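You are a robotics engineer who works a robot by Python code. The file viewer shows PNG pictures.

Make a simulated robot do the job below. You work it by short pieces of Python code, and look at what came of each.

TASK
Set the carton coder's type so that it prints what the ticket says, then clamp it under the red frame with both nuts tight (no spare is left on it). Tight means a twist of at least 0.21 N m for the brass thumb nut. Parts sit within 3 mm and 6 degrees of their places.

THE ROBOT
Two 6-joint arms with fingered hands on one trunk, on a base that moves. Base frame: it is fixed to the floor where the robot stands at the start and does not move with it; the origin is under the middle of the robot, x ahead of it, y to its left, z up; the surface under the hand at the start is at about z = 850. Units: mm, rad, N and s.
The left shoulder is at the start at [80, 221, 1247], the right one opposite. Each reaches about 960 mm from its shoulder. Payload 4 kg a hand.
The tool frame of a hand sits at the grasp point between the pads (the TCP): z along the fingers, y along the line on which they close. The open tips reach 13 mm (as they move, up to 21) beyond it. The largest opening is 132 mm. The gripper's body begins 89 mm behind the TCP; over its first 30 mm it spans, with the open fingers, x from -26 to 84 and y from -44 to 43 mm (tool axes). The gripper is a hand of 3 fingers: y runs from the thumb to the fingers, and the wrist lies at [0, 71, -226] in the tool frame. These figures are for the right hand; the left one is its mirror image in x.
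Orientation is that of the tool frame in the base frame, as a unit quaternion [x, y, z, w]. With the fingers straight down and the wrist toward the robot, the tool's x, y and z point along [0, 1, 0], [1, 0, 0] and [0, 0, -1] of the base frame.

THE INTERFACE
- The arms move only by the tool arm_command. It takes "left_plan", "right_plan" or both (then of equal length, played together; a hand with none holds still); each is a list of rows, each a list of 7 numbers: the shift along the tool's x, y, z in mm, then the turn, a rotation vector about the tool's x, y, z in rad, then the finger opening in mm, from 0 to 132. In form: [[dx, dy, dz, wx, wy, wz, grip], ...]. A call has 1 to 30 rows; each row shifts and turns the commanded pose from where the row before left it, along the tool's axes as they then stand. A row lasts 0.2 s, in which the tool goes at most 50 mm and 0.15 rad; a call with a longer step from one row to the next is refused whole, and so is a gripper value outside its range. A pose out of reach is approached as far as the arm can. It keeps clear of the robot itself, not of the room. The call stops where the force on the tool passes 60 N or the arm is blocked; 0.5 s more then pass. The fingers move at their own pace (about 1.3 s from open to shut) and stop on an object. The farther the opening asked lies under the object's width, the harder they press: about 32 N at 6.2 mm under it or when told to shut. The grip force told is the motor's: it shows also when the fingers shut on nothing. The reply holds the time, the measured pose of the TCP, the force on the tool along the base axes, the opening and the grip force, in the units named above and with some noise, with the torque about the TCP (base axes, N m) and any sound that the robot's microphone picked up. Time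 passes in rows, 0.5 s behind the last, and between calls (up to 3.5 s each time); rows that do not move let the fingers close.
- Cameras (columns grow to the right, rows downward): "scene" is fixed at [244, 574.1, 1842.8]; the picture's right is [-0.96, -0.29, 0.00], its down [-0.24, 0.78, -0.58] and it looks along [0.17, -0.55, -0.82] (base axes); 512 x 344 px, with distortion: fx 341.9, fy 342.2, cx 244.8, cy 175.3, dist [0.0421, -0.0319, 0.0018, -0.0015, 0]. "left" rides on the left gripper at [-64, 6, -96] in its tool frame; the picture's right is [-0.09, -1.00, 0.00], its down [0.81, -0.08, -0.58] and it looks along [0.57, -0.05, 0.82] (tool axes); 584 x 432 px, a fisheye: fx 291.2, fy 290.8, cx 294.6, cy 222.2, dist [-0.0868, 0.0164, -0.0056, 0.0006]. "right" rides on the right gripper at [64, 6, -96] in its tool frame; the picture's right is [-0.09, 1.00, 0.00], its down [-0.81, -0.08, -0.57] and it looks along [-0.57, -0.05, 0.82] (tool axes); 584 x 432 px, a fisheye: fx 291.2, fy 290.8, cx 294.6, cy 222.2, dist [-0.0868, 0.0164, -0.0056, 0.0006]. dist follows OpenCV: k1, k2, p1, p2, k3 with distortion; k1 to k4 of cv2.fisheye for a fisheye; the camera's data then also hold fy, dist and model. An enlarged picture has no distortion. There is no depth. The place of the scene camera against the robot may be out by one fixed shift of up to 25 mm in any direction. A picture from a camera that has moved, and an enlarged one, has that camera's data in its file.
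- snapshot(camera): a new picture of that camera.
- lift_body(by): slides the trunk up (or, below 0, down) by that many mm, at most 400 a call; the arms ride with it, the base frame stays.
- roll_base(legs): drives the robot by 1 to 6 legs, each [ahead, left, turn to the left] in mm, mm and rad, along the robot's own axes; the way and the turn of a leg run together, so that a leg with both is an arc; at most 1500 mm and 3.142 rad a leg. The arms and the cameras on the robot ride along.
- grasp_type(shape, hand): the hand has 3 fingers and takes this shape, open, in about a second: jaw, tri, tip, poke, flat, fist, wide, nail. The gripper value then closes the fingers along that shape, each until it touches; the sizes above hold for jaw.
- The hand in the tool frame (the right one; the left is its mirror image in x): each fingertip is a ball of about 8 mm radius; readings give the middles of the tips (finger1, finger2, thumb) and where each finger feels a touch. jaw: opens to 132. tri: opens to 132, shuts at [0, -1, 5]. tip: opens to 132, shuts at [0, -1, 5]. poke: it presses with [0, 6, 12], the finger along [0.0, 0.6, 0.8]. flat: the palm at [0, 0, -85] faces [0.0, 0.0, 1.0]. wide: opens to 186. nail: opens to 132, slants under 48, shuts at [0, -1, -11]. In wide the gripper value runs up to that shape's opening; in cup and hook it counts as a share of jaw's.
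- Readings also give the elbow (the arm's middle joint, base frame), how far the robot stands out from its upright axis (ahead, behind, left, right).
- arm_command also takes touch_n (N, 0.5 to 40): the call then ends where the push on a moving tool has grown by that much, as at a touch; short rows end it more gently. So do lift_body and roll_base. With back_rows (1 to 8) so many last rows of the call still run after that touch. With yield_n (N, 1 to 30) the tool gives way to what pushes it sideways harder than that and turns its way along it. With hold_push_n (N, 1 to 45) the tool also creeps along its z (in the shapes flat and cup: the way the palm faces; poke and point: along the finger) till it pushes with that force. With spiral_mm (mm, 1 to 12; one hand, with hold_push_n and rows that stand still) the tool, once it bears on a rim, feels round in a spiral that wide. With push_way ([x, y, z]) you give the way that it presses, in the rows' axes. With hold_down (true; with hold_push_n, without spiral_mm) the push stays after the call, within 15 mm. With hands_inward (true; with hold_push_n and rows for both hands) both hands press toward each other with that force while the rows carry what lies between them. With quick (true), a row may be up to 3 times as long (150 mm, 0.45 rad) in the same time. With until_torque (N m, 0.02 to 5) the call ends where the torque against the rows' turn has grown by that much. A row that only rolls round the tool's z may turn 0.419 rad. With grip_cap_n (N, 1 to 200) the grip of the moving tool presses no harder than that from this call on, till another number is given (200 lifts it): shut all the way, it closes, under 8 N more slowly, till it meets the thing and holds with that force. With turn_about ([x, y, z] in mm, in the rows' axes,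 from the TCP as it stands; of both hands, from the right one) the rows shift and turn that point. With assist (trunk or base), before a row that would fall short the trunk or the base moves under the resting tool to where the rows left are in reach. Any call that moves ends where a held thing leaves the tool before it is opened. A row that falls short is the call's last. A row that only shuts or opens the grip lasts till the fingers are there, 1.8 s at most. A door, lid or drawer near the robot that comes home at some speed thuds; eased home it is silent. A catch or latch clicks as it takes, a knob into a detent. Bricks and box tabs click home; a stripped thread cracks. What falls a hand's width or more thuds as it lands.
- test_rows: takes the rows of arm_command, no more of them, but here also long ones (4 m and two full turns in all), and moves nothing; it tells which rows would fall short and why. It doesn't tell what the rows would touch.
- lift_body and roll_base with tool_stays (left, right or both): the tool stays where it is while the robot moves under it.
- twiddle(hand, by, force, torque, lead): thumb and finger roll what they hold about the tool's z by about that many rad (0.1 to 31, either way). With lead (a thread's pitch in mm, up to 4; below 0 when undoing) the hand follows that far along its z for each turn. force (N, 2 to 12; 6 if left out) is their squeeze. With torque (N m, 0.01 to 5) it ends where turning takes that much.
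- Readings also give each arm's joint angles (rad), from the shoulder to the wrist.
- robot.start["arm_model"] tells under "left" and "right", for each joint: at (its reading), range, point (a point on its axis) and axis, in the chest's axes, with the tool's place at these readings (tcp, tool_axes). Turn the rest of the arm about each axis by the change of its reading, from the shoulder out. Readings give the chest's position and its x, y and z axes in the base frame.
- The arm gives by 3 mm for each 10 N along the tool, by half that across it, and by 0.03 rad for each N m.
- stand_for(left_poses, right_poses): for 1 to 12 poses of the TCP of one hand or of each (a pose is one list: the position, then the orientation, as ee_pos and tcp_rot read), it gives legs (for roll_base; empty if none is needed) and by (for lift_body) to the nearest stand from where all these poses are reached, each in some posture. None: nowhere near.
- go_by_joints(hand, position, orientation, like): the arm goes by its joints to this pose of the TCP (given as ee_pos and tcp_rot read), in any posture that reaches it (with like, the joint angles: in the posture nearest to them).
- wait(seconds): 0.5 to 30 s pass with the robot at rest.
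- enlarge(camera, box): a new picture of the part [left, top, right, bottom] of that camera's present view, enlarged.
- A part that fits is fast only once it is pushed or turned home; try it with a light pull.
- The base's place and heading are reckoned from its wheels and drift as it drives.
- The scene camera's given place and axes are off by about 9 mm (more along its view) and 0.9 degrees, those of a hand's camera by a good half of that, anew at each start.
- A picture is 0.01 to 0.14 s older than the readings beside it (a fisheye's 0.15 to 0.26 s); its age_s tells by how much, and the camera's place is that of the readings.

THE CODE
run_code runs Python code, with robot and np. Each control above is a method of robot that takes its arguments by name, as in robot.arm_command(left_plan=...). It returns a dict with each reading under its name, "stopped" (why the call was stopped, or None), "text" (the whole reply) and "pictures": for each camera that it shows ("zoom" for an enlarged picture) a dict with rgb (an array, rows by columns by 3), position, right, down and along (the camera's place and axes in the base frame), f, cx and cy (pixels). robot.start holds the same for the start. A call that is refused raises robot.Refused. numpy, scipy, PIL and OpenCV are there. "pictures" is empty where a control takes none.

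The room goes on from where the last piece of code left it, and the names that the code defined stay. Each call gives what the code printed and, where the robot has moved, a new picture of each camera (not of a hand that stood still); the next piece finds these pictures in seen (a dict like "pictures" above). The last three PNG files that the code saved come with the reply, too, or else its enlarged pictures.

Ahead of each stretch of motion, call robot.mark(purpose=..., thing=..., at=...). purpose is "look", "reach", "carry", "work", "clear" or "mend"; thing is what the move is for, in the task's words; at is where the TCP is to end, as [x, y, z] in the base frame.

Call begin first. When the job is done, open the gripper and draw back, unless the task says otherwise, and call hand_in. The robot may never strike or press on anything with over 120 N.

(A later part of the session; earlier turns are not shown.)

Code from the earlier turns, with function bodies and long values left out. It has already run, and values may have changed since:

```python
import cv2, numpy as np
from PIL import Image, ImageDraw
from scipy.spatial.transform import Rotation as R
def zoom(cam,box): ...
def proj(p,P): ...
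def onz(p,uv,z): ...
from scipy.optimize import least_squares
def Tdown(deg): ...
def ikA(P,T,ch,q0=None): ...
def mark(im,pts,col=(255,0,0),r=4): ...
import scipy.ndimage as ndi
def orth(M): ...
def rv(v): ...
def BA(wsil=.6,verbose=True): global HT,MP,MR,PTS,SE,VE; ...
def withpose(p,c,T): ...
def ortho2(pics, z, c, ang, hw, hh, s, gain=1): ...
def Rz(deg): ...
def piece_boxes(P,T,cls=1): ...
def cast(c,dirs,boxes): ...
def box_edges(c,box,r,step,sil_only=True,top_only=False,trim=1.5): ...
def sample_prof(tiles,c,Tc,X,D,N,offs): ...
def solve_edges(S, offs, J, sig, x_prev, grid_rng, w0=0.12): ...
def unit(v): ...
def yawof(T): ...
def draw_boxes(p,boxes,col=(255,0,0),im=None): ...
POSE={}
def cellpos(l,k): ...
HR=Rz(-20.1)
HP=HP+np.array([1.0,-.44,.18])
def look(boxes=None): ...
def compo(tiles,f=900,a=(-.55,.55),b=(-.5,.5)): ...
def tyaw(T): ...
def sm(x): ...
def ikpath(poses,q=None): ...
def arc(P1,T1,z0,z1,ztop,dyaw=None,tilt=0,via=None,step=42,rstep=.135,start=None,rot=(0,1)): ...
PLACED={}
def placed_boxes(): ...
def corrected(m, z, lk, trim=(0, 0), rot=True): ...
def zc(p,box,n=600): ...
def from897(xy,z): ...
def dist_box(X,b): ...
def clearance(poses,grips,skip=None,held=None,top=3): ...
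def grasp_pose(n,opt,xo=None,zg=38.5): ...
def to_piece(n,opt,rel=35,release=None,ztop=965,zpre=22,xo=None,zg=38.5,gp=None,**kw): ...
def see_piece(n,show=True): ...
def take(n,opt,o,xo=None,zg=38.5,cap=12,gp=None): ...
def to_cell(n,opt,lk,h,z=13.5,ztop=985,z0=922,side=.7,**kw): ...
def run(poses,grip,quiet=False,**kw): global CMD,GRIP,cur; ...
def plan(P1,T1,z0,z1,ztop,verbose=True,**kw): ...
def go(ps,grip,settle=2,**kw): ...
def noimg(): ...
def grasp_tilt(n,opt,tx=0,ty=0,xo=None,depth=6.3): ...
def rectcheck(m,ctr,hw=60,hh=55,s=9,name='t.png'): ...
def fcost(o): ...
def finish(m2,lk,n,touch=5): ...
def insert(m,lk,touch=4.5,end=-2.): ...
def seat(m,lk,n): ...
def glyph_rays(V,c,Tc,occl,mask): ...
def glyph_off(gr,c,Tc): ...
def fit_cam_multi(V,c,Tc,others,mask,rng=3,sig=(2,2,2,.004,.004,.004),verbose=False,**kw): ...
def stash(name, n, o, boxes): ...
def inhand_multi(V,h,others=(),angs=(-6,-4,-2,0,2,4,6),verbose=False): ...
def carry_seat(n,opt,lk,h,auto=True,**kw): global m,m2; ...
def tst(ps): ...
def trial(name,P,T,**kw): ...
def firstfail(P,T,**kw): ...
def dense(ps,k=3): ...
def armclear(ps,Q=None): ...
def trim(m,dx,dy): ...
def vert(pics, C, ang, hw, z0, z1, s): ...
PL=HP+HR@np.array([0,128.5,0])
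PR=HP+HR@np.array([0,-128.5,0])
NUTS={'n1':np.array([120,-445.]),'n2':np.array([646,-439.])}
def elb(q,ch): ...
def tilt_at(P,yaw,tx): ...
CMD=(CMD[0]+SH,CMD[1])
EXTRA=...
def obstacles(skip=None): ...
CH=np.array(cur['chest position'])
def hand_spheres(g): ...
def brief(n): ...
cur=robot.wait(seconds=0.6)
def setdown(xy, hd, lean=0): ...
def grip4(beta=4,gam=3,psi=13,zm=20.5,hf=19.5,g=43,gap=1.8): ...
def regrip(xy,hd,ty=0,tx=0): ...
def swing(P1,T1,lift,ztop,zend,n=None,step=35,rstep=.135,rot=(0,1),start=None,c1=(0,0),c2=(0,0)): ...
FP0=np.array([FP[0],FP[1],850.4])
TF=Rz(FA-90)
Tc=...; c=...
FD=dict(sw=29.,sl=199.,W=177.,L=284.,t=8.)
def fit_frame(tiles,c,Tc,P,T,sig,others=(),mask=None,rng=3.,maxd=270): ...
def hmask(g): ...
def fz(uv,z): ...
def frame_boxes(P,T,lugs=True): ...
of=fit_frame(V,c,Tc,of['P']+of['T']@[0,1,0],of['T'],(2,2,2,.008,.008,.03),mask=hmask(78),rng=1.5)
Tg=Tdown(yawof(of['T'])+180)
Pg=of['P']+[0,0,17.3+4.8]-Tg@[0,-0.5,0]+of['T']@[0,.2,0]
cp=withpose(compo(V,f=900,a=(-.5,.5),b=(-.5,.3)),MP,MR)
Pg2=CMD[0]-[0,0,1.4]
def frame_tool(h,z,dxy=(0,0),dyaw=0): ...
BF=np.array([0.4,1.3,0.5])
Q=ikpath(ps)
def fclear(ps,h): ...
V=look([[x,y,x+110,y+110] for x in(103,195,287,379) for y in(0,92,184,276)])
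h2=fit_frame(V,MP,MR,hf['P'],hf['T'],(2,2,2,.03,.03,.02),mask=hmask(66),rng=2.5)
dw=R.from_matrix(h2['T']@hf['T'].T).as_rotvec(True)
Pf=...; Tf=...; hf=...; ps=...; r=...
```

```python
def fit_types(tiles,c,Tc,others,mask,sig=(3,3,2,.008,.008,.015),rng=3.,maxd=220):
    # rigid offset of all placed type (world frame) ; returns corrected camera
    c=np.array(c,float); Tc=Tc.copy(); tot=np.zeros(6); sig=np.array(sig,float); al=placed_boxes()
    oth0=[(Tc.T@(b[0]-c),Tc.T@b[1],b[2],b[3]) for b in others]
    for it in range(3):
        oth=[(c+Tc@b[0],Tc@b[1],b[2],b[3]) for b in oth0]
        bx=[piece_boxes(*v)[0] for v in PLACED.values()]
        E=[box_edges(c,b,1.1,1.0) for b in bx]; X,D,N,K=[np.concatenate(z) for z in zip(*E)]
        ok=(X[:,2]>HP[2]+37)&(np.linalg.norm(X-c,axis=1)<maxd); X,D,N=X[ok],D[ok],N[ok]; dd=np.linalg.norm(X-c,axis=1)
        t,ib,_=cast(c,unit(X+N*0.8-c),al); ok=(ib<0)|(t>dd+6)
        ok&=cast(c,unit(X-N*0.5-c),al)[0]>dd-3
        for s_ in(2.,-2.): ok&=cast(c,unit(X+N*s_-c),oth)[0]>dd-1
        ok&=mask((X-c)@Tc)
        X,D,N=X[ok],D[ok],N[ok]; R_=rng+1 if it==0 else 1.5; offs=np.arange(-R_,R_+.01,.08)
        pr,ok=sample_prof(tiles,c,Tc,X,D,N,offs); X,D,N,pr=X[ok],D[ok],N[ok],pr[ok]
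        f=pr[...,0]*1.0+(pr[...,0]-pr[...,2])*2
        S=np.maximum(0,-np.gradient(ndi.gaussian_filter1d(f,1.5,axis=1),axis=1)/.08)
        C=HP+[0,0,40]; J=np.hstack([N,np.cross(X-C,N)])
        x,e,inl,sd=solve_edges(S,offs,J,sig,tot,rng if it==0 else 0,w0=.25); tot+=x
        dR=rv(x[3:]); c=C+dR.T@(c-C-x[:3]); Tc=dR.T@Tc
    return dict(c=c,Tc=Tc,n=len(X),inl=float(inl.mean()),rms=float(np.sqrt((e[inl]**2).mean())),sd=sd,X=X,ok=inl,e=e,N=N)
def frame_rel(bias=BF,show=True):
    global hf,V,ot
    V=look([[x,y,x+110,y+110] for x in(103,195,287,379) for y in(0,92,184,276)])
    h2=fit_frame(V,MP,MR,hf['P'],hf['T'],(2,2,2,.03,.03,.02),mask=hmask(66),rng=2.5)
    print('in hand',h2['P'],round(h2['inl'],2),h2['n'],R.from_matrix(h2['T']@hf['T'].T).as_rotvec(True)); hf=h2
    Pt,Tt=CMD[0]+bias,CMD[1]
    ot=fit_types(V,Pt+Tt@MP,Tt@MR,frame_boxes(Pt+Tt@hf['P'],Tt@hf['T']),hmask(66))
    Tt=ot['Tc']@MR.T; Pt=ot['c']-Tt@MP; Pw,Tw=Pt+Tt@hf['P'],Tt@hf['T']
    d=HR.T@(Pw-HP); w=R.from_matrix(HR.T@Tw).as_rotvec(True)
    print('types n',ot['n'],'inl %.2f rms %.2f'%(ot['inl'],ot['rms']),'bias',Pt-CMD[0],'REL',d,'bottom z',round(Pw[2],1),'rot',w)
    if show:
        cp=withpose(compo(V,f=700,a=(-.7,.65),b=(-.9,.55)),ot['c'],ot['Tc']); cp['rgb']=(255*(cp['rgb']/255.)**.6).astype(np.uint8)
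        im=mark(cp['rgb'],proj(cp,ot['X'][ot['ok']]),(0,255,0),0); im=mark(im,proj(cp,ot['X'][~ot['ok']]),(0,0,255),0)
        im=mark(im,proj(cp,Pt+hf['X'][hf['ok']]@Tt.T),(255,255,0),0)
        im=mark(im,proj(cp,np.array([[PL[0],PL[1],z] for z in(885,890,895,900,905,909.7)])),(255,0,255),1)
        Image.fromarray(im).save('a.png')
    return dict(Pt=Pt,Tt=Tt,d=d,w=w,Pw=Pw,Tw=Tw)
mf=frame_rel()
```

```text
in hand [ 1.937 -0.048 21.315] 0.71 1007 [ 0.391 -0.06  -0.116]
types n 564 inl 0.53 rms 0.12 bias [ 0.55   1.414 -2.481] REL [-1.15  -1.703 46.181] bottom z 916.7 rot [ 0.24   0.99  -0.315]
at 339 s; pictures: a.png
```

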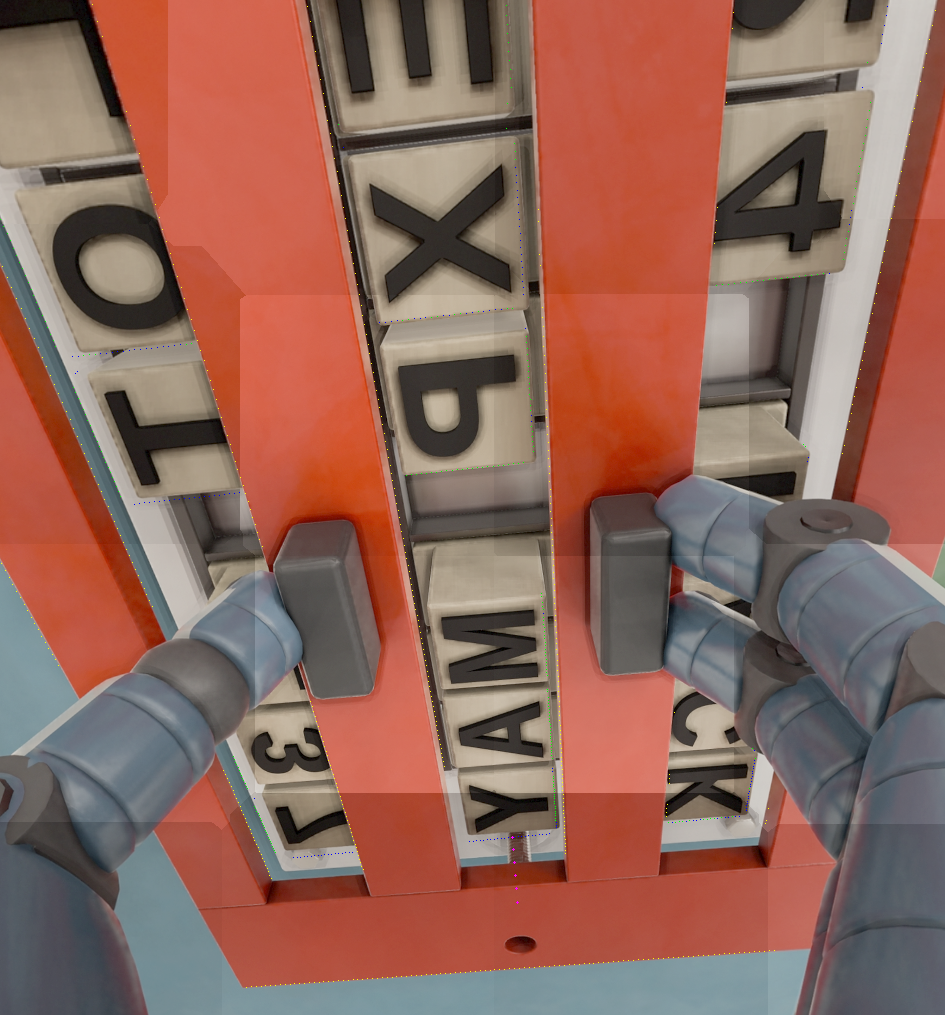

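```python
def rect_types(c,Tc,name='a.png',s=7,hw=115,hh=78):
    pp=[withpose(p,c,Tc) for p in V]
    im=np.ascontiguousarray(ortho2(pp,HP[2]+39.7,HP,yawof(HR),hw,hh,s,1.5))
    for n,(P,T) in PLACED.items():
        q=HR.T@(P-HP)
        a=(int(round((hw-q[1]-12.5)*s)),int(round((hh-q[0]-13.5)*s))); b=(int(round((hw-q[1]+12.5)*s)),int(round((hh-q[0]+13.5)*s)))
        cv2.rectangle(im,a,b,(0,255,0),1)
    Image.fromarray(im).save(name)
def rect_frame(h,name='b.png',s=6,hw=150,hh=48):
    Tq=h['T']; c=Tq.T@(MP-h['P']); Tc=Tq.T@MR
    pp=[withpose(p,c,Tc) for p in V]
    im=np.ascontiguousarray(ortho2(pp,7.8,np.zeros(3),0,hw,hh,s,1.3))
    for y in(-99,-15,15,99,128,141.2): im[::3,int(round((hw-y)*s))]=(255,255,0)
    for x in(-39.5,-14.5,0,14.5,39.5): im[int(round((hh-x)*s)),::3]=(255,255,0)
    Image.fromarray(im).save(name)
Pt,Tt=CMD[0]+BF,CMD[1]
rect_types(Pt+Tt@MP,Tt@MR); rect_frame(hf)
```

```text
at 339 s; pictures: a.png, b.png
```

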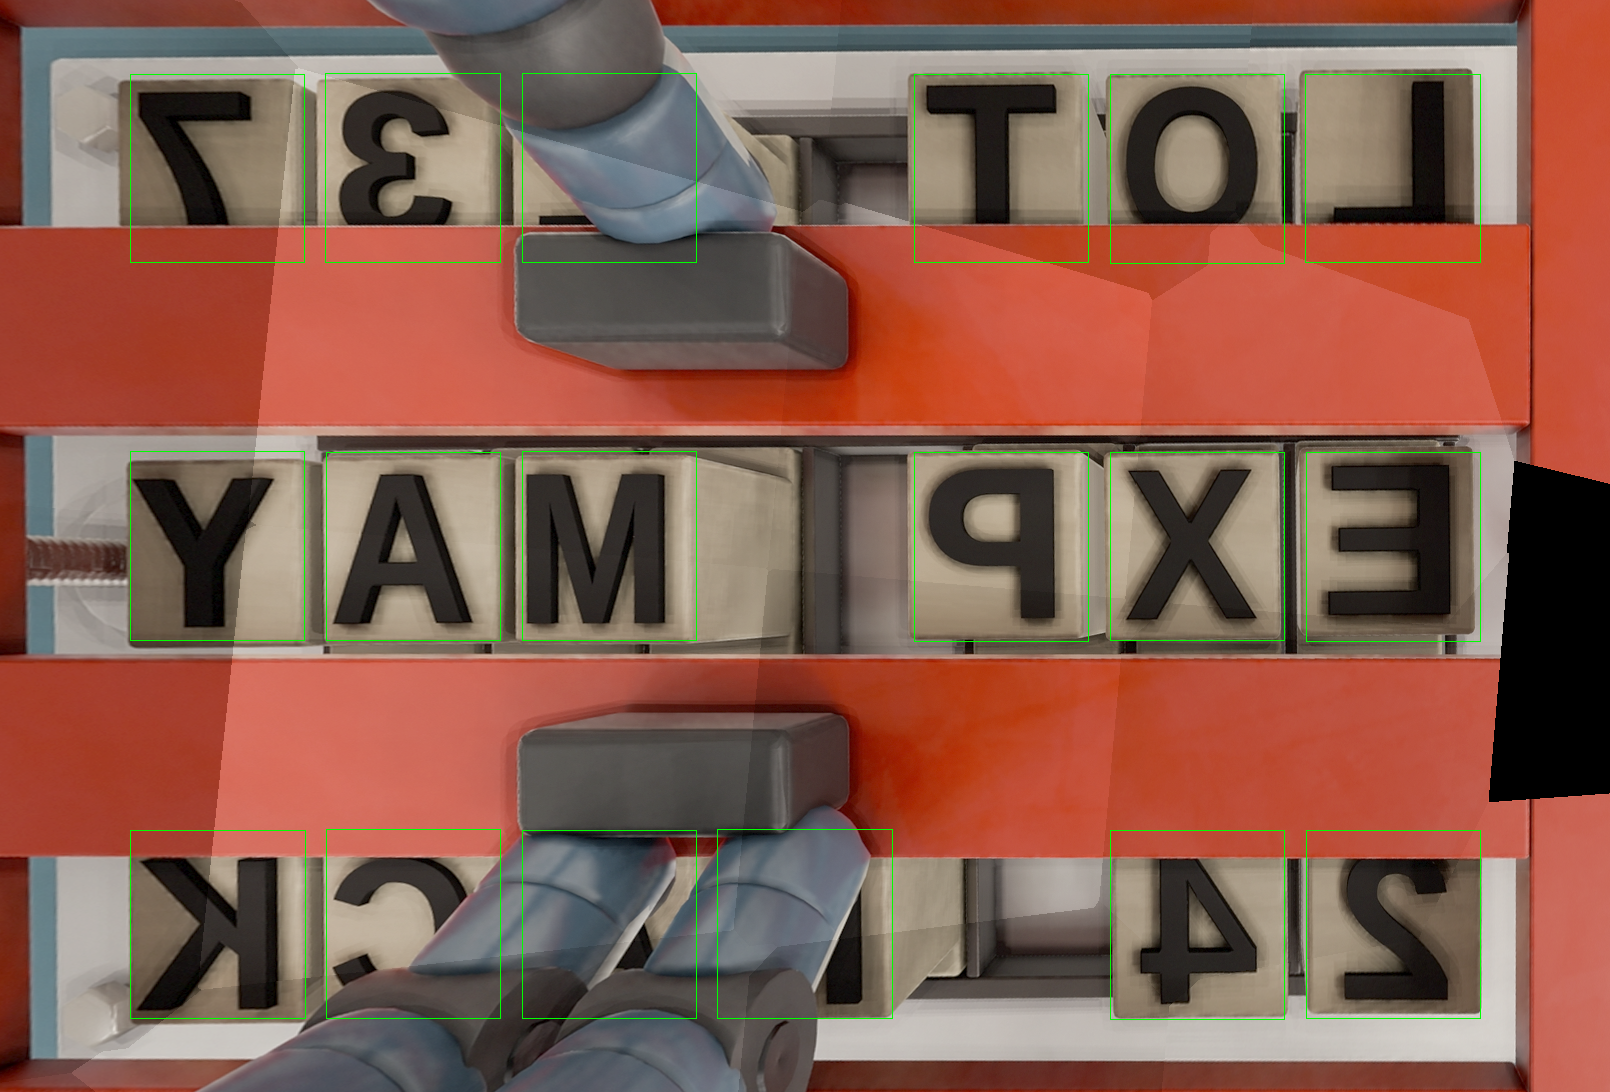

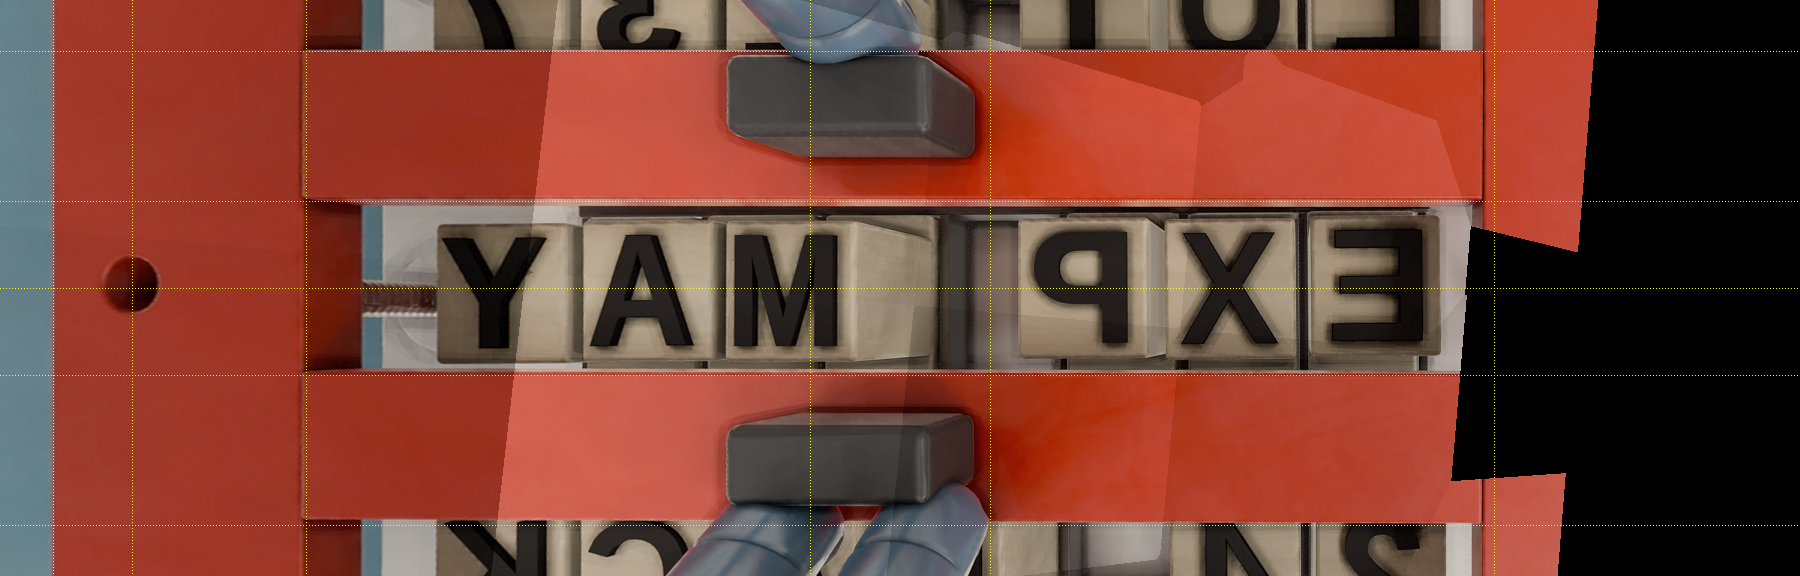

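```python
def frame_multi(h0,V,g=66):
    res=[]
    for dx in(0,-1,1):
        for dp in(0,-.6,.6):
            T0=rv([0,np.radians(dp),0])@h0['T']
            f=fit_frame(V,MP,MR,h0['P']+[dx,0,0],T0,(1.5,1.5,1.5,.02,.02,.01),mask=hmask(g),rng=1.0)
            res.append(f)
    res.sort(key=lambda f:-f['inl']+f['rms'])
    return res
hs=dict(P=np.array([0.1,-0.3,21.1]),T=hf['T'])
res=frame_multi(hs,V)
for f in res[:5]: print(f['P'],round(f['inl'],2),round(f['rms'],3),R.from_matrix(Tdown(180)@f['T']).as_rotvec(True))
hf=res[0]; rect_frame(hf)
pp0=(Pt+Tt@MP,Tt@MR)
# type tops picked in the rectified picture: (u of left edge,u of right edge,v of top,v of bottom)
def back(u_,v_,s=7,hw=115,hh=78): return HP+HR@np.array([hh-v_/s,hw-u_/s,39.7])
obs=[('y',7,1,+1,119,150),('x',7,1,+1,210,80),('y',6,1,+1,317,150),('x',6,1,1,400,78),('y',5,1,1,514,190),('y',3,1,1,908,150),('x',3,1,1,1000,72),('y',2,1,1,1105,150),('x',2,1,1,1190,73),('y',1,1,1,1300,150),('y',1,1,-1,1474,150),('x',1,1,1,1390,70),
('y',7,2,1,129,550),('x',7,2,1,210,460),('x',7,2,-1,210,647),('y',6,2,1,323,550),('x',6,2,1,410,453),('x',6,2,-1,410,642),('y',5,2,1,516,550),('x',5,2,1,600,454),('x',5,2,-1,600,642),('y',3,2,1,908,550),('x',3,2,1,1000,452),('x',3,2,-1,1000,639),('y',2,2,1,1105,550),('x',2,2,1,1190,451),('x',2,2,-1,1190,640),('y',1,2,1,1299,550),('y',1,2,-1,1474,550),('x',1,2,1,1390,447),('x',1,2,-1,1390,634),
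('y',7,3,1,132,940),('x',7,3,-1,210,1023),('y',6,3,1,326,940),('y',2,3,1,1113,940),('x',2,3,-1,1200,1017),('y',1,3,1,1307,940),('y',1,3,-1,1481,940),('x',1,3,-1,1390,1014)]
def resid(v):
    c2=pp0[0]+v[:3]; dR=rv(v[3:]); out=[]
    for ax,k,l,sg,u_,v_ in obs:
        d=dR@(back(u_,v_)-pp0[0]); X=c2+d*(HP[2]+39.7-c2[2])/d[2]; q=HR.T@(X-cellpos(l,k))
        out.append((q[0]-sg*13.4 if ax=='x' else q[1]-sg*12.4)/.35)
    return np.r_[out,v[:3]/[3,3,1.5],v[3:]/[.005,.005,.02]]
s_=least_squares(resid,np.zeros(6)); v=s_.x; print(v[:3],np.degrees(v[3:]),np.std(s_.fun[:-6])*.35)
c2,Tc2=pp0[0]+v[:3],rv(v[3:])@pp0[1]; Tt2=Tc2@MR.T; Pt2=c2-Tt2@MP
Pw,Tw=Pt2+Tt2@hf['P'],Tt2@hf['T']; print('bias',Pt2-CMD[0],'REL',HR.T@(Pw-HP),Pw[2],R.from_matrix(HR.T@Tw).as_rotvec(True))
cp=withpose(compo(V,f=2500,a=(-.06,.14),b=(.22,.5)),c2,Tc2); cp['rgb']=(255*(cp['rgb']/255.)**.6).astype(np.uint8)
Image.fromarray(mark(cp['rgb'],proj(cp,np.array([[PL[0],PL[1],z] for z in(883,885,890,895,900)])),(255,0,255),2)).save('a.png')
print(HR.T@(np.r_[PL[:2],0]-HP),HR.T@(np.r_[PR[:2],0]-HP))
```

```text
[ 0.075 -0.198 21.689] 0.77 0.147 [-0.421 -1.224  0.075]
[ 0.074 -0.198 21.689] 0.77 0.147 [-0.421 -1.224  0.075]
[ 0.076 -0.198 21.689] 0.77 0.147 [-0.421 -1.224  0.075]
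[ 0.074 -0.198 21.689] 0.77 0.147 [-0.421 -1.224  0.075]
[ 0.075 -0.198 21.689] 0.77 0.147 [-0.421 -1.224  0.075]
[-0.213 -0.486 -0.077] [ 0.078  0.144 -0.477] 0.24284066624006728
bias [0.446 0.707 0.433] REL [-0.392 -0.599 48.719] 919.1989383415613 [-0.181 -0.271 -0.474]
[  -0.    128.5  -870.48] [   0.   -128.5  -870.48]
at 339 s; pictures: b.png, a.png
```

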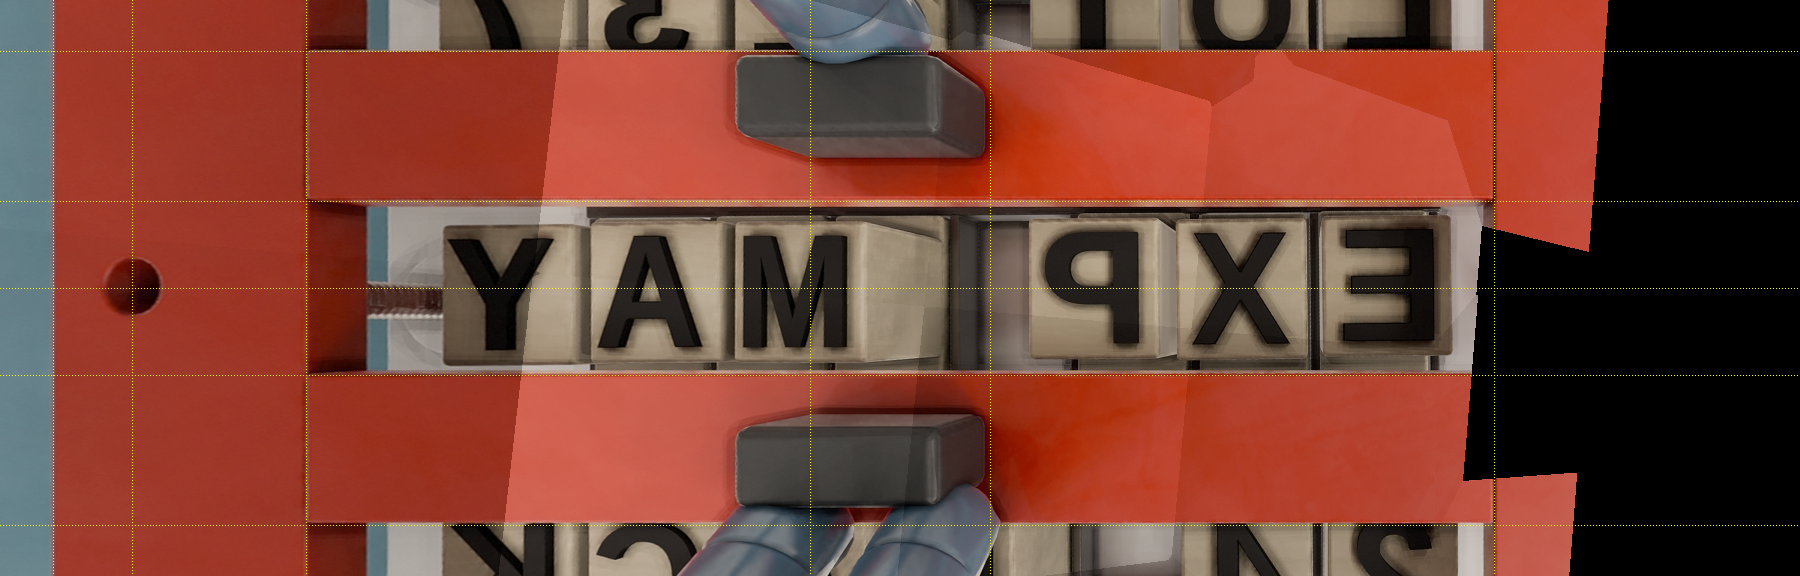

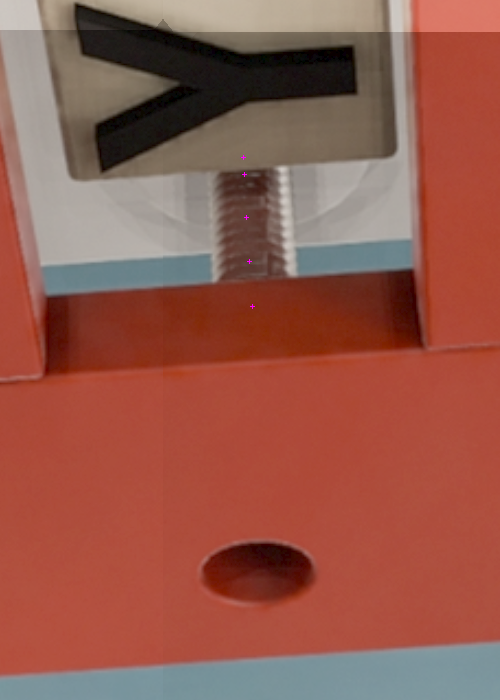

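```python
dR=HR@rv(np.radians([0.18,0.27,0.65]))@HR.T
Cw=CMD[0]+CMD[1]@hf['P']
T1=orth(dR@CMD[1]); P1=Cw+HR@np.array([0.15,0.55,0])-T1@hf['P']
ps=[(P1-[0,0,z],T1) for z in(2,4.5,7,10,13,15,15,15)]
r=run(ps,0,touch_n=3)
print(cur['right_moment'],cur.get('right_touch'))
V=look([[x,y,x+110,y+110] for x in(103,195,287,379) for y in(0,92,184,276)])
hf=frame_multi(hf,V)[0]; print(hf['P'],hf['inl'],R.from_matrix(Tdown(180)@hf['T']).as_rotvec(True))
rect_frame(hf,hh=75)
z_=zoom('right',[270,300,340,370]); Image.fromarray(z_['rgb']).save('a.png')
```

```text
t 340.6 stop: None pos [345.5 -65.2 927.1] off [ 2.431 -2.821  1.645] rot [  1.  -0. -10.] F [0.9, 0.8, -7.4] w 59.5 g 27.8
[0.01, 0.02, -0.03] [[12.9, 32.7, 5.0], [-11.0, 33.1, 5.0], [0.5, -32.7, 4.8]]
[ 0.119 -0.707 21.833] 0.6617210682492581 [-0.081 -0.888  0.063]
at 341 s; pictures: scene, right, b.png, a.png
```

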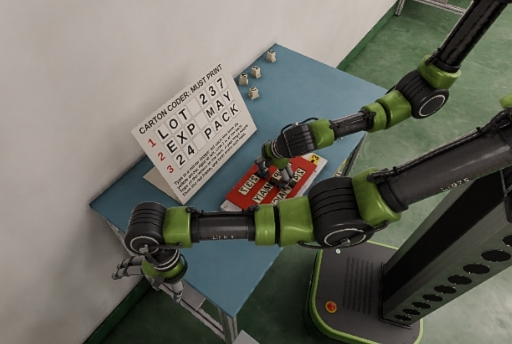

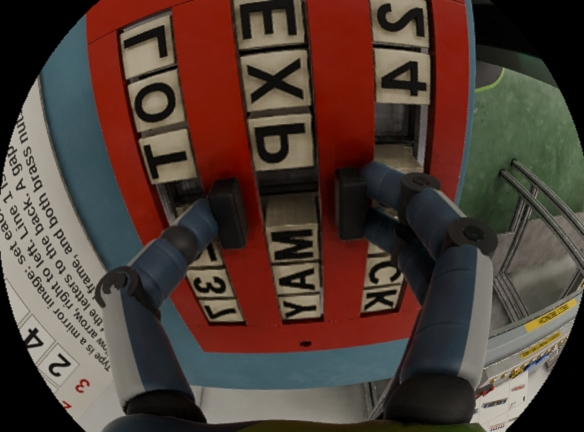

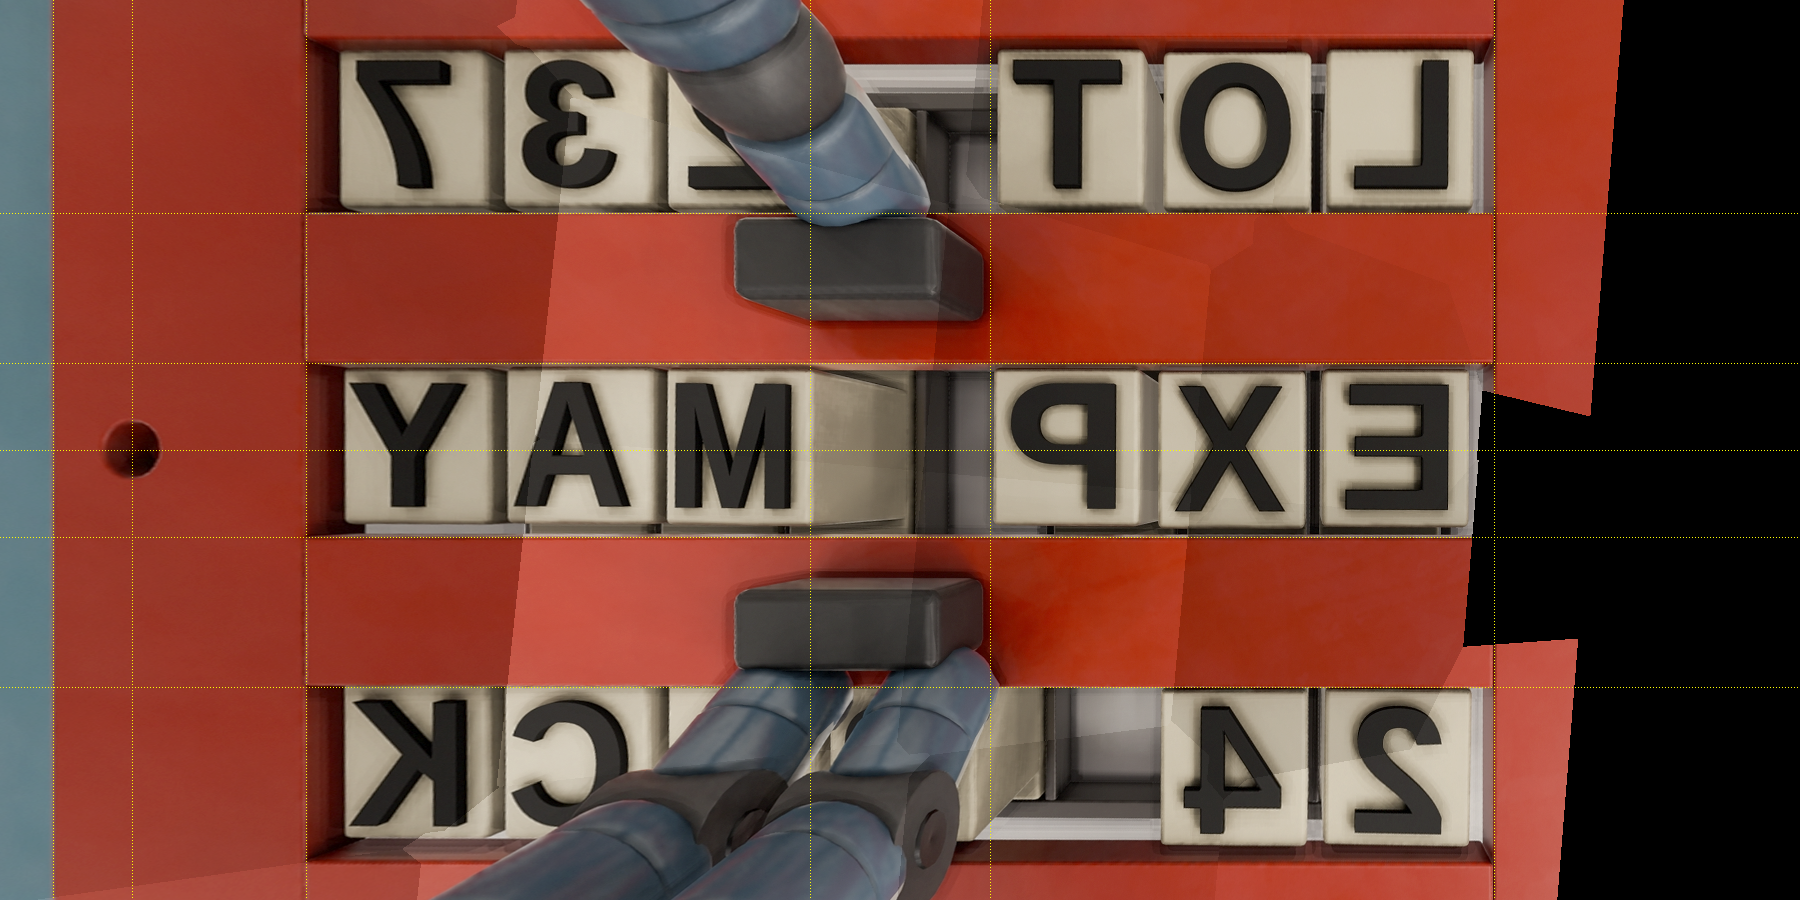

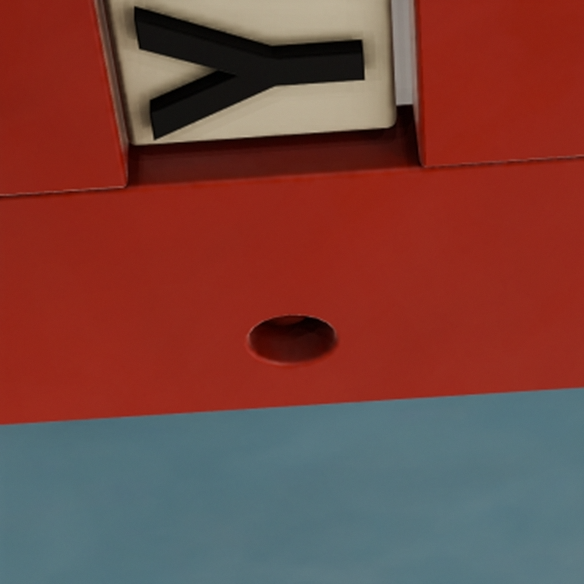

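```python
Pd=CMD[0]-[0,0,1.0]
r=run([(Pd,CMD[1])]*6,[0,0,74,74,74,74])
print(r['text'][-400:])
V=look([[x,y,x+110,y+110] for x in(103,195,287,379) for y in(0,92,184,276)])
Pt,Tt=CMD[0]+[0.45,0.7,0.6],Rz(-0.55)@CMD[1]
c,Tc=Pt+Tt@MP,Tt@MR
pp=[withpose(p,c,Tc) for p in V]
s=6;hw=150;hh=95
im=np.ascontiguousarray(ortho2(pp,890.5,HP,yawof(HR),hw,hh,s,1.3))
for y in(-99,99,128,141.2): im[::3,int(round((hw-y)*s))]=(255,255,0)
for x in(-88.2,-68.5,-39.5,-14.5,0,14.5,39.5,68.5,88.2): im[int(round((hh-x)*s)),::3]=(255,255,0)
Image.fromarray(im).save('a.png')
z_=zoom('scene',[215,135,335,225]); Image.fromarray(z_['rgb']).save('b.png')
```

```text
t 342.7 stop: None pos [346.3 -66.9 925. ] off [ 3.231 -4.521  0.545] rot [  4.   2. -10.] F [0.3, 0.6, 1.2] w 72.5 g 0.1
.602, 0.11, 0.0, 1.396, -0.593, -1.136, -2.035]
right_elbow: [-0.2, -239.7, 1210.5]
right joints allow a turn about the tool's z of: [1.92, -0.698]
trunk travel left (down, up): [-834.0, 6.0]
robot x, y, heading: [-142.4, -61.2, -0.005]
stands out: [770.0, 290.0, 466.0, 319.0]
chest position: [-140.1, -58.5, 1581.3]
chest axes: [[1.0, -0.0029, -0.0027], [0.0029, 1.0, -0.001], [0.0027, 0.001, 1.0]]
at 343 s; pictures: scene, right, a.png, b.png
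```

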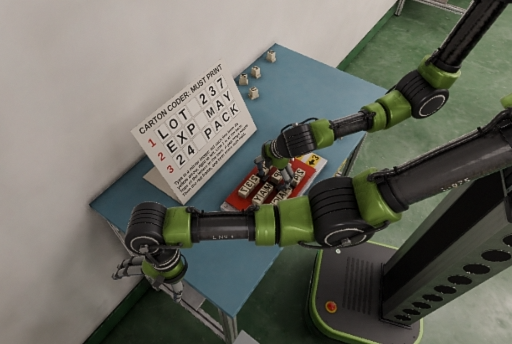

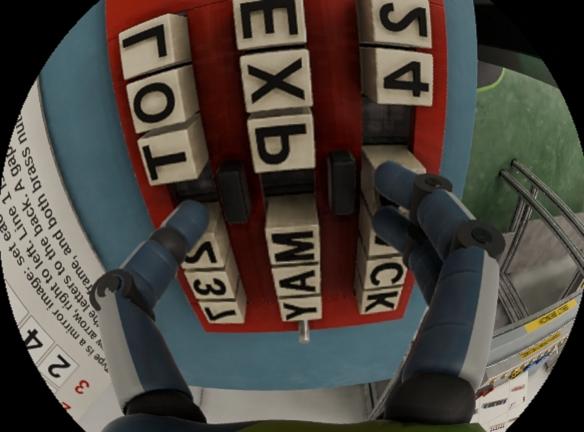

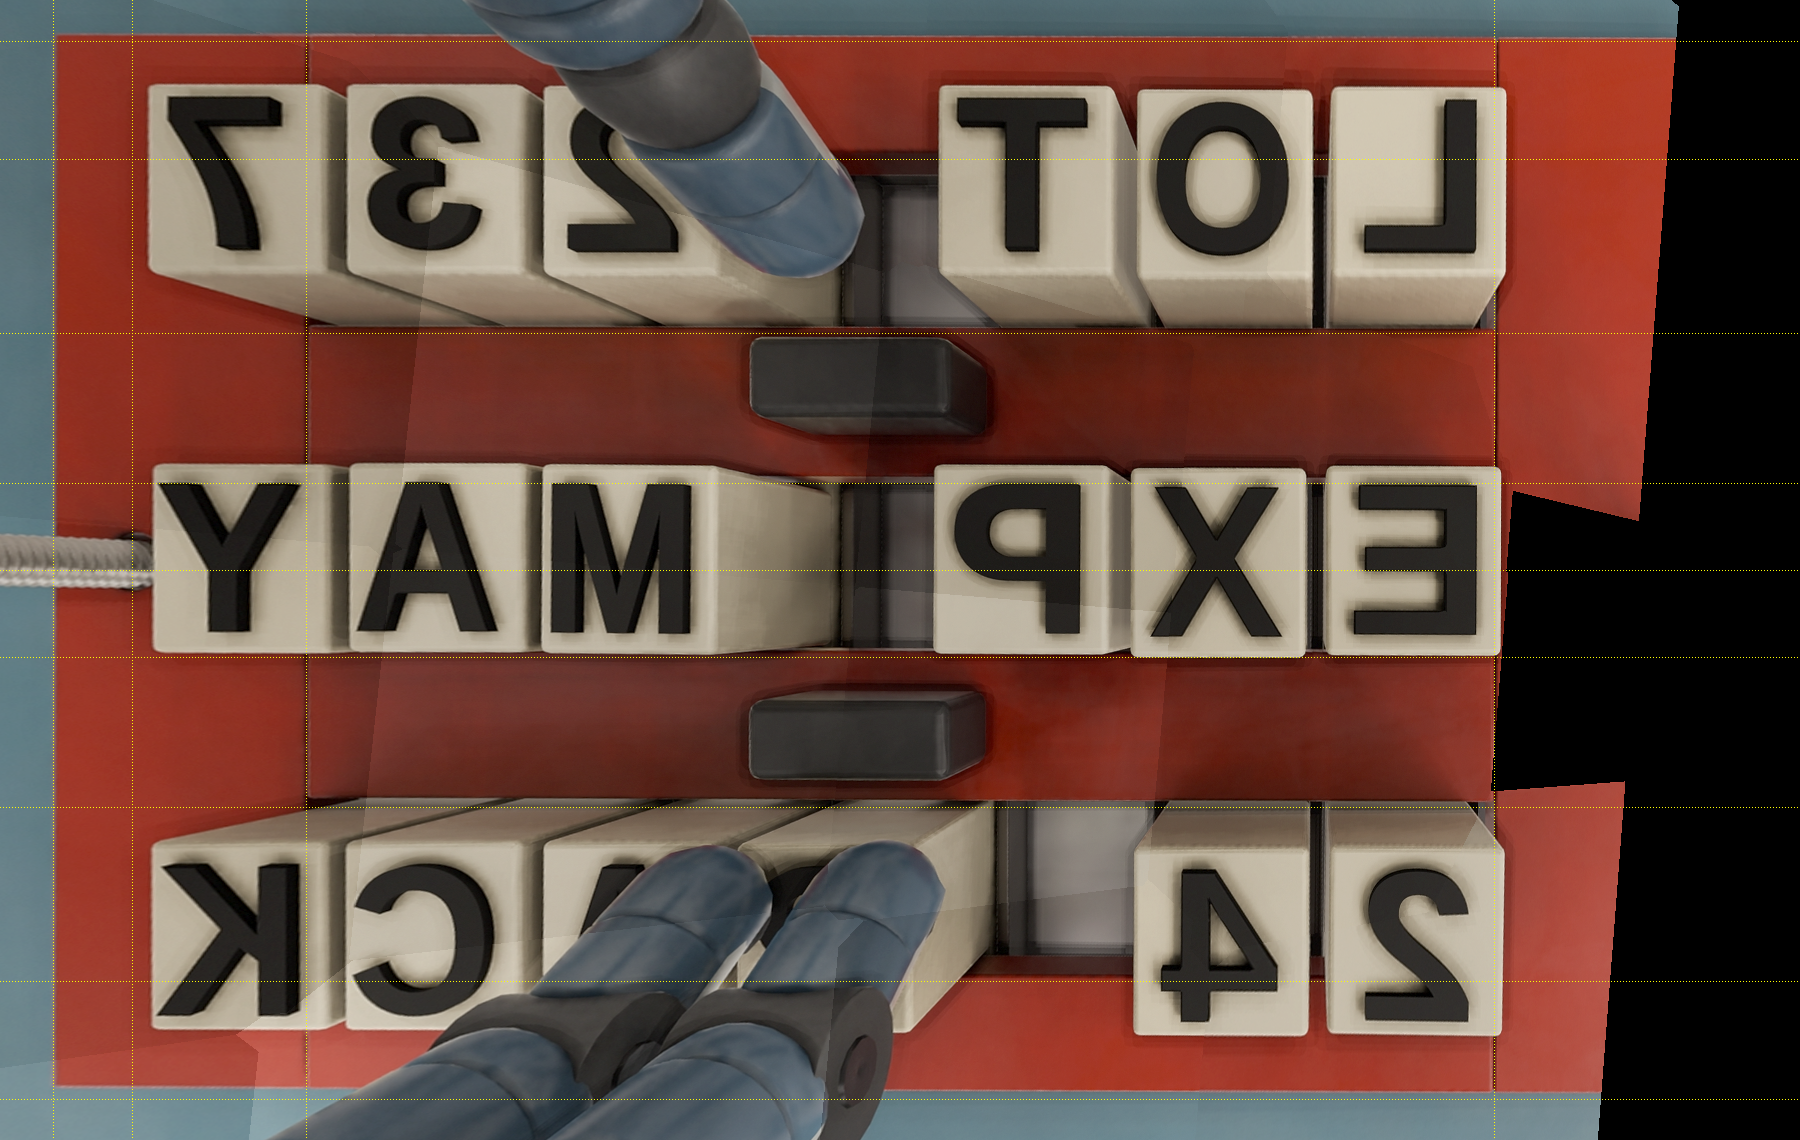

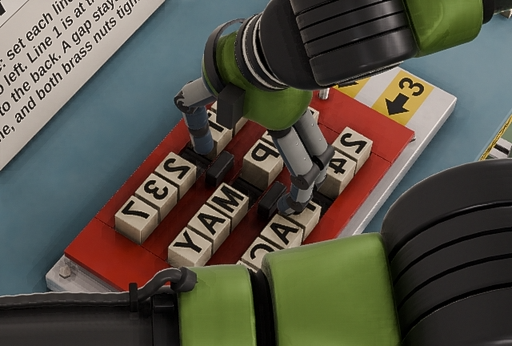

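```python
EXTRA['frame']=frame_boxes(np.r_[HP[:2],882.4],HR)
POSE['5']['P']=np.array([149.,-382.5,850.4])
N1=np.r_[NUTS['n1'],850.4]
for yaw in(10,20,30,40,50,60,70,90,110):
    T=Tdown(yaw); P=N1+[0,0,13.2]
    q,mg=ikA(P,T,CH); q2,mg2=ikA(P+[0,0,45],T,CH)
    print(yaw,round(mg,2),round(mg2,2),np.round(elb(q,CH)),np.round(elb(q2,CH)),clearance([(P,T)],42,skip='nut1',top=1),clearance([(P+[0,0,45],T)],132,skip='nut1',top=1))
for yaw in(120,140,160,175,190,200):
    for nm,S_ in(('R',PR),('L',PL)):
        T=Tdown(yaw); P=np.r_[S_[:2],890.5+13.2]
        q,mg=ikA(P,T,CH); print(nm,yaw,round(mg,2),np.round(q,2),np.round(elb(q,CH)),clearance([(P,T)],32,skip='posts',top=3)[1:],end=' | ')
    print()
```

```text
10 0.13 0.02 [  52. -206. -376.] [  41. -200. -375.] [('5', 13.9)] [('5', 34.3)]
20 0.2 0.09 [  44. -203. -375.] [  33. -197. -373.] [('5', 8.3)] [('5', 25.1)]
30 0.28 0.17 [  35. -199. -374.] [  24. -193. -372.] [('5', 0.5)] [('5', 15.6)]
40 0.37 0.27 [  25. -195. -372.] [  14. -190. -370.] [('5', -3.2)] [('5', 4.9)]
50 0.47 0.37 [  15. -191. -371.] [   4. -186. -368.] [('5', -4.8)] [('5', 1.2)]
60 0.58 0.48 [   5. -187. -368.] [  -7. -182. -365.] [('5', -4.8)] [('5', 1.2)]
70 0.69 0.6 [  -6. -182. -366.] [ -17. -177. -362.] [('5', -3.5)] [('5', 1.2)]
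90 0.75 0.71 [ -23. -170. -360.] [ -35. -164. -355.] [('5', -4.7)] [('5', 4.4)]
110 0.7 0.66 [ -33. -154. -354.] [ -45. -146. -349.] [('5', 7.9)] [('5', 26.0)]
R 120 0.57 [-0.45 -0.02  0.    1.49 -0.7  -1.44 -1.56] [ 102. -208. -376.] [('frame', -3.7), ('posts', 6.1)] | L 120 -9 [-0.77  0.89  0.    0.03 -0.71 -1.22 -0.98] [ 304.   -2. -205.] [('posts', 5.8), ('Y', 7.4)] | 
R 140 0.8 [-0.44 -0.09  0.    1.55 -0.67 -1.21 -1.85] [  80. -219. -377.] [('2b', 1.6), ('E', 5.0)] | L 140 0.15 [-0.77  0.65  0.    0.5  -0.76 -1.19 -1.36] [ 260.  -42. -276.] [('posts', 5.6), ('7', 12.6)] | 
R 160 0.79 [-0.39 -0.14  0.    1.6  -0.55 -0.98 -2.21] [  62. -227. -376.] [('posts', 6.7), ('2b', 10.9)] | L 160 0.4 [-0.76  0.51  0.    0.75 -0.73 -1.03 -1.72] [ 233.  -73. -308.] [('posts', 6.7), ('K', 10.8)] | 
R 175 0.45 [-0.34 -0.17  0.    1.63 -0.36 -0.84 -2.56] [  52. -229. -376.] [('posts', 5.4), ('L', 15.1)] | L 175 0.51 [-0.74  0.44  0.    0.86 -0.65 -0.89 -2.01] [ 220.  -90. -322.] [('K', 2.6), ('posts', 4.9)] | 
R 190 0.02 [-0.29 -0.18  0.    1.64 -0.1  -0.77 -2.99] [  47. -229. -375.] [('posts', 7.1), ('L', 8.7)] | L 190 0.58 [-0.71  0.4   0.    0.93 -0.49 -0.76 -2.35] [ 213. -104. -331.] [('Y', 0.3), ('K', 4.0)] | 
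R 200 0.01 [-0.25 -0.18  0.    1.64  0.1  -0.77  2.99] [  47. -228. -375.] [('posts', 5.8), ('E', 7.3)] | L 200 0.39 [-0.69  0.38  0.    0.96 -0.34 -0.69 -2.62] [ 210. -111. -334.] [('frame', -3.7), ('posts', 6.1)] |
at 343 s; pictures: none, as the robot has not moved
```

```python
Tn=Tdown(17); Pn=N1+[0,0,13.2]
ps,mg=plan(Pn+[0,0,36],Tn,945,915,975,tilts=(0,6,12,18))
g=[74,74]+list(np.maximum(60,np.linspace(74,30,len(ps)-2)))
print(tst(ps),clearance(dense(ps[1:]),74,top=4),clearance(ps[-1:],132,top=2),mg)
if mg>0.02 and 'every' in tst(ps):
    robot.mark(purpose='reach',thing='brass thumb nut',at=Pn.tolist())
    r=go(ps,74,settle=0)
    r=robot.grasp_type(shape='tip',hand='right'); cur=r; print(r['text'][r['text'].find('right_ee_pos'):][:700])
    V=look([[x,y,x+110,y+110] for x in(190,280) for y in(70,160)])
    c,Tc=CMD[0]+CMD[1]@MP,CMD[1]@MR
    cp=withpose(compo(V,f=1400,a=(-.3,.25),b=(-.5,0.05)),c,Tc); Image.fromarray(cp['rgb']).save('a.png')
```

```text
rows 22 dyaw -143 tilt 18 margin 0.05 at 19 max dq 0.12
every row is in reach [('P1', 7.2), ('A1', 9.5), ('T', 10.6), ('5', 13.0)] [('5', 25.5), ('nut1', 53.2)] 0.04638232917774032
t 348.3 stop: None pos [ 119.3 -446.4  899.7] off [-0.7 -1.4  0.1] rot [ 0. -3. -7.] F [-0.3, -0.2, -0.4] w 72.9 g 0.1
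right_ee_pos: [119.3, -446.4, 899.5]
right_tcp_rot: [0.598, 0.802, 0.001, 0.001]
right_contact_force: [0.1, 0.8, -0.5]
right_moment: [-0.01, 0.0, 0.0]
right_gripper_width: 132.0
right_grasp_force: 0.1
right_shape: tip
right_fingertips: [[11.2, 73.1, 4.6], [-12.3, 73.8, 6.6], [-0.2, -74.7, 4.4]]
right_joint angles: [0.524, -0.223, 0.0, 1.665, -0.518, -1.913, -0.876]
right_elbow: [-103.9, -255.6, 1209.7]
trunk travel left (down, up): [-834.0, 6.0]
robot x, y, heading: [-142.4, -61.2, -0.005]
stands out: [770.0, 290.0, 465.0, 434.0]
chest position: [-140.3, -60.1, 1582.7]
chest axes: [[1.0, -0.0029, -0.0022], [0.0029, 1.0, -0.0003], [0.0022, 0.0003, 1.0]]
at 349 s; pictures: scene, right, a.png
```

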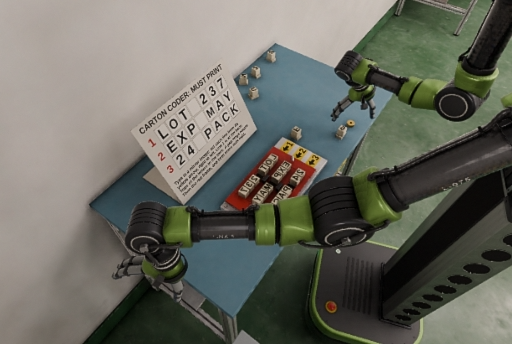

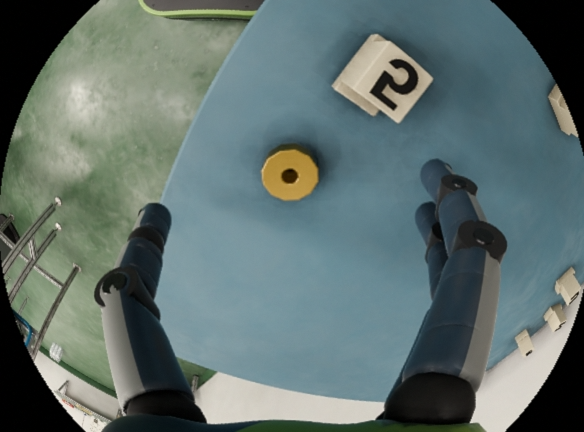

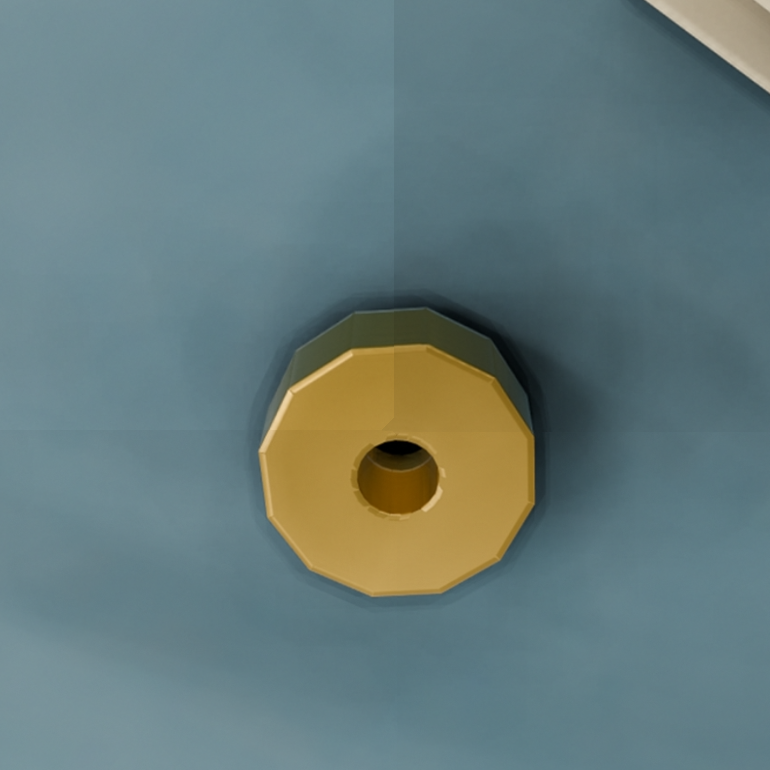

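```python
def vheight(p,uv_low,z_low,uv_high):
    X=onz(p,uv_low,z_low); best=min(np.arange(z_low,z_low+30,.05),key=lambda z:np.linalg.norm(proj(p,np.r_[X[:2],z])-uv_high)); return X,best
print('hole bottom->top',vheight(cp,(398,455),850.4,(398,514)),'bottom->ring',vheight(cp,(398,455),850.4,(398,470)))
cor=np.array([(353,348),(428,345),(495,378),(533,435),(535,503),(501,560),(441,593),(372,597),(309,571),(268,517),(259,453),(290,391)],float)
for z in(858,860,862,864,866):
    X=np.array([onz(cp,u_,z) for u_ in cor]); C=X.mean(0); Rr=np.linalg.norm(X-C,axis=1)
    Xh=np.array([onz(cp,u_,z) for u_ in[(357,478),(438,476),(398,440),(398,514)]])
    low=min(np.arange(845,z,.05),key=lambda zz:np.linalg.norm(proj(cp,np.r_[X[0,:2],zz])-(355,311)))
    print(z,C,Rr.mean().round(2),Rr.std().round(2),'hole',np.linalg.norm(Xh[0]-Xh[1]).round(1),np.linalg.norm(Xh[2]-Xh[3]).round(1),'side bottom',round(low,1))
z_=zoom('scene',[338,112,366,136]); Image.fromarray(z_['rgb']).save('b.png')
z2_=withpose(zoom('right',[270,155,310,195]),c,Tc); Image.fromarray((255*(z2_['rgb']/255.)**.6).astype(np.uint8)).save('a.png')
```

```text
hole bottom->top (array([ 119.95 , -447.533,  850.4  ]), np.float64(865.2499999999865)) bottom->ring (array([ 119.95 , -447.533,  850.4  ]), np.float64(854.3999999999963))
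858 [ 119.959 -446.767  858.   ] 15.83 0.1 hole 9.1 9.1 side bottom 846.7
860 [ 119.785 -445.807  860.   ] 15.61 0.1 hole 9.0 9.0 side bottom 848.8
862 [ 119.611 -444.846  862.   ] 15.38 0.09 hole 8.9 8.9 side bottom 851.0
864 [ 119.437 -443.886  864.   ] 15.16 0.09 hole 8.7 8.8 side bottom 853.1
866 [ 119.263 -442.926  866.   ] 14.94 0.09 hole 8.6 8.6 side bottom 855.3
at 349 s; pictures: b.png, a.png
```

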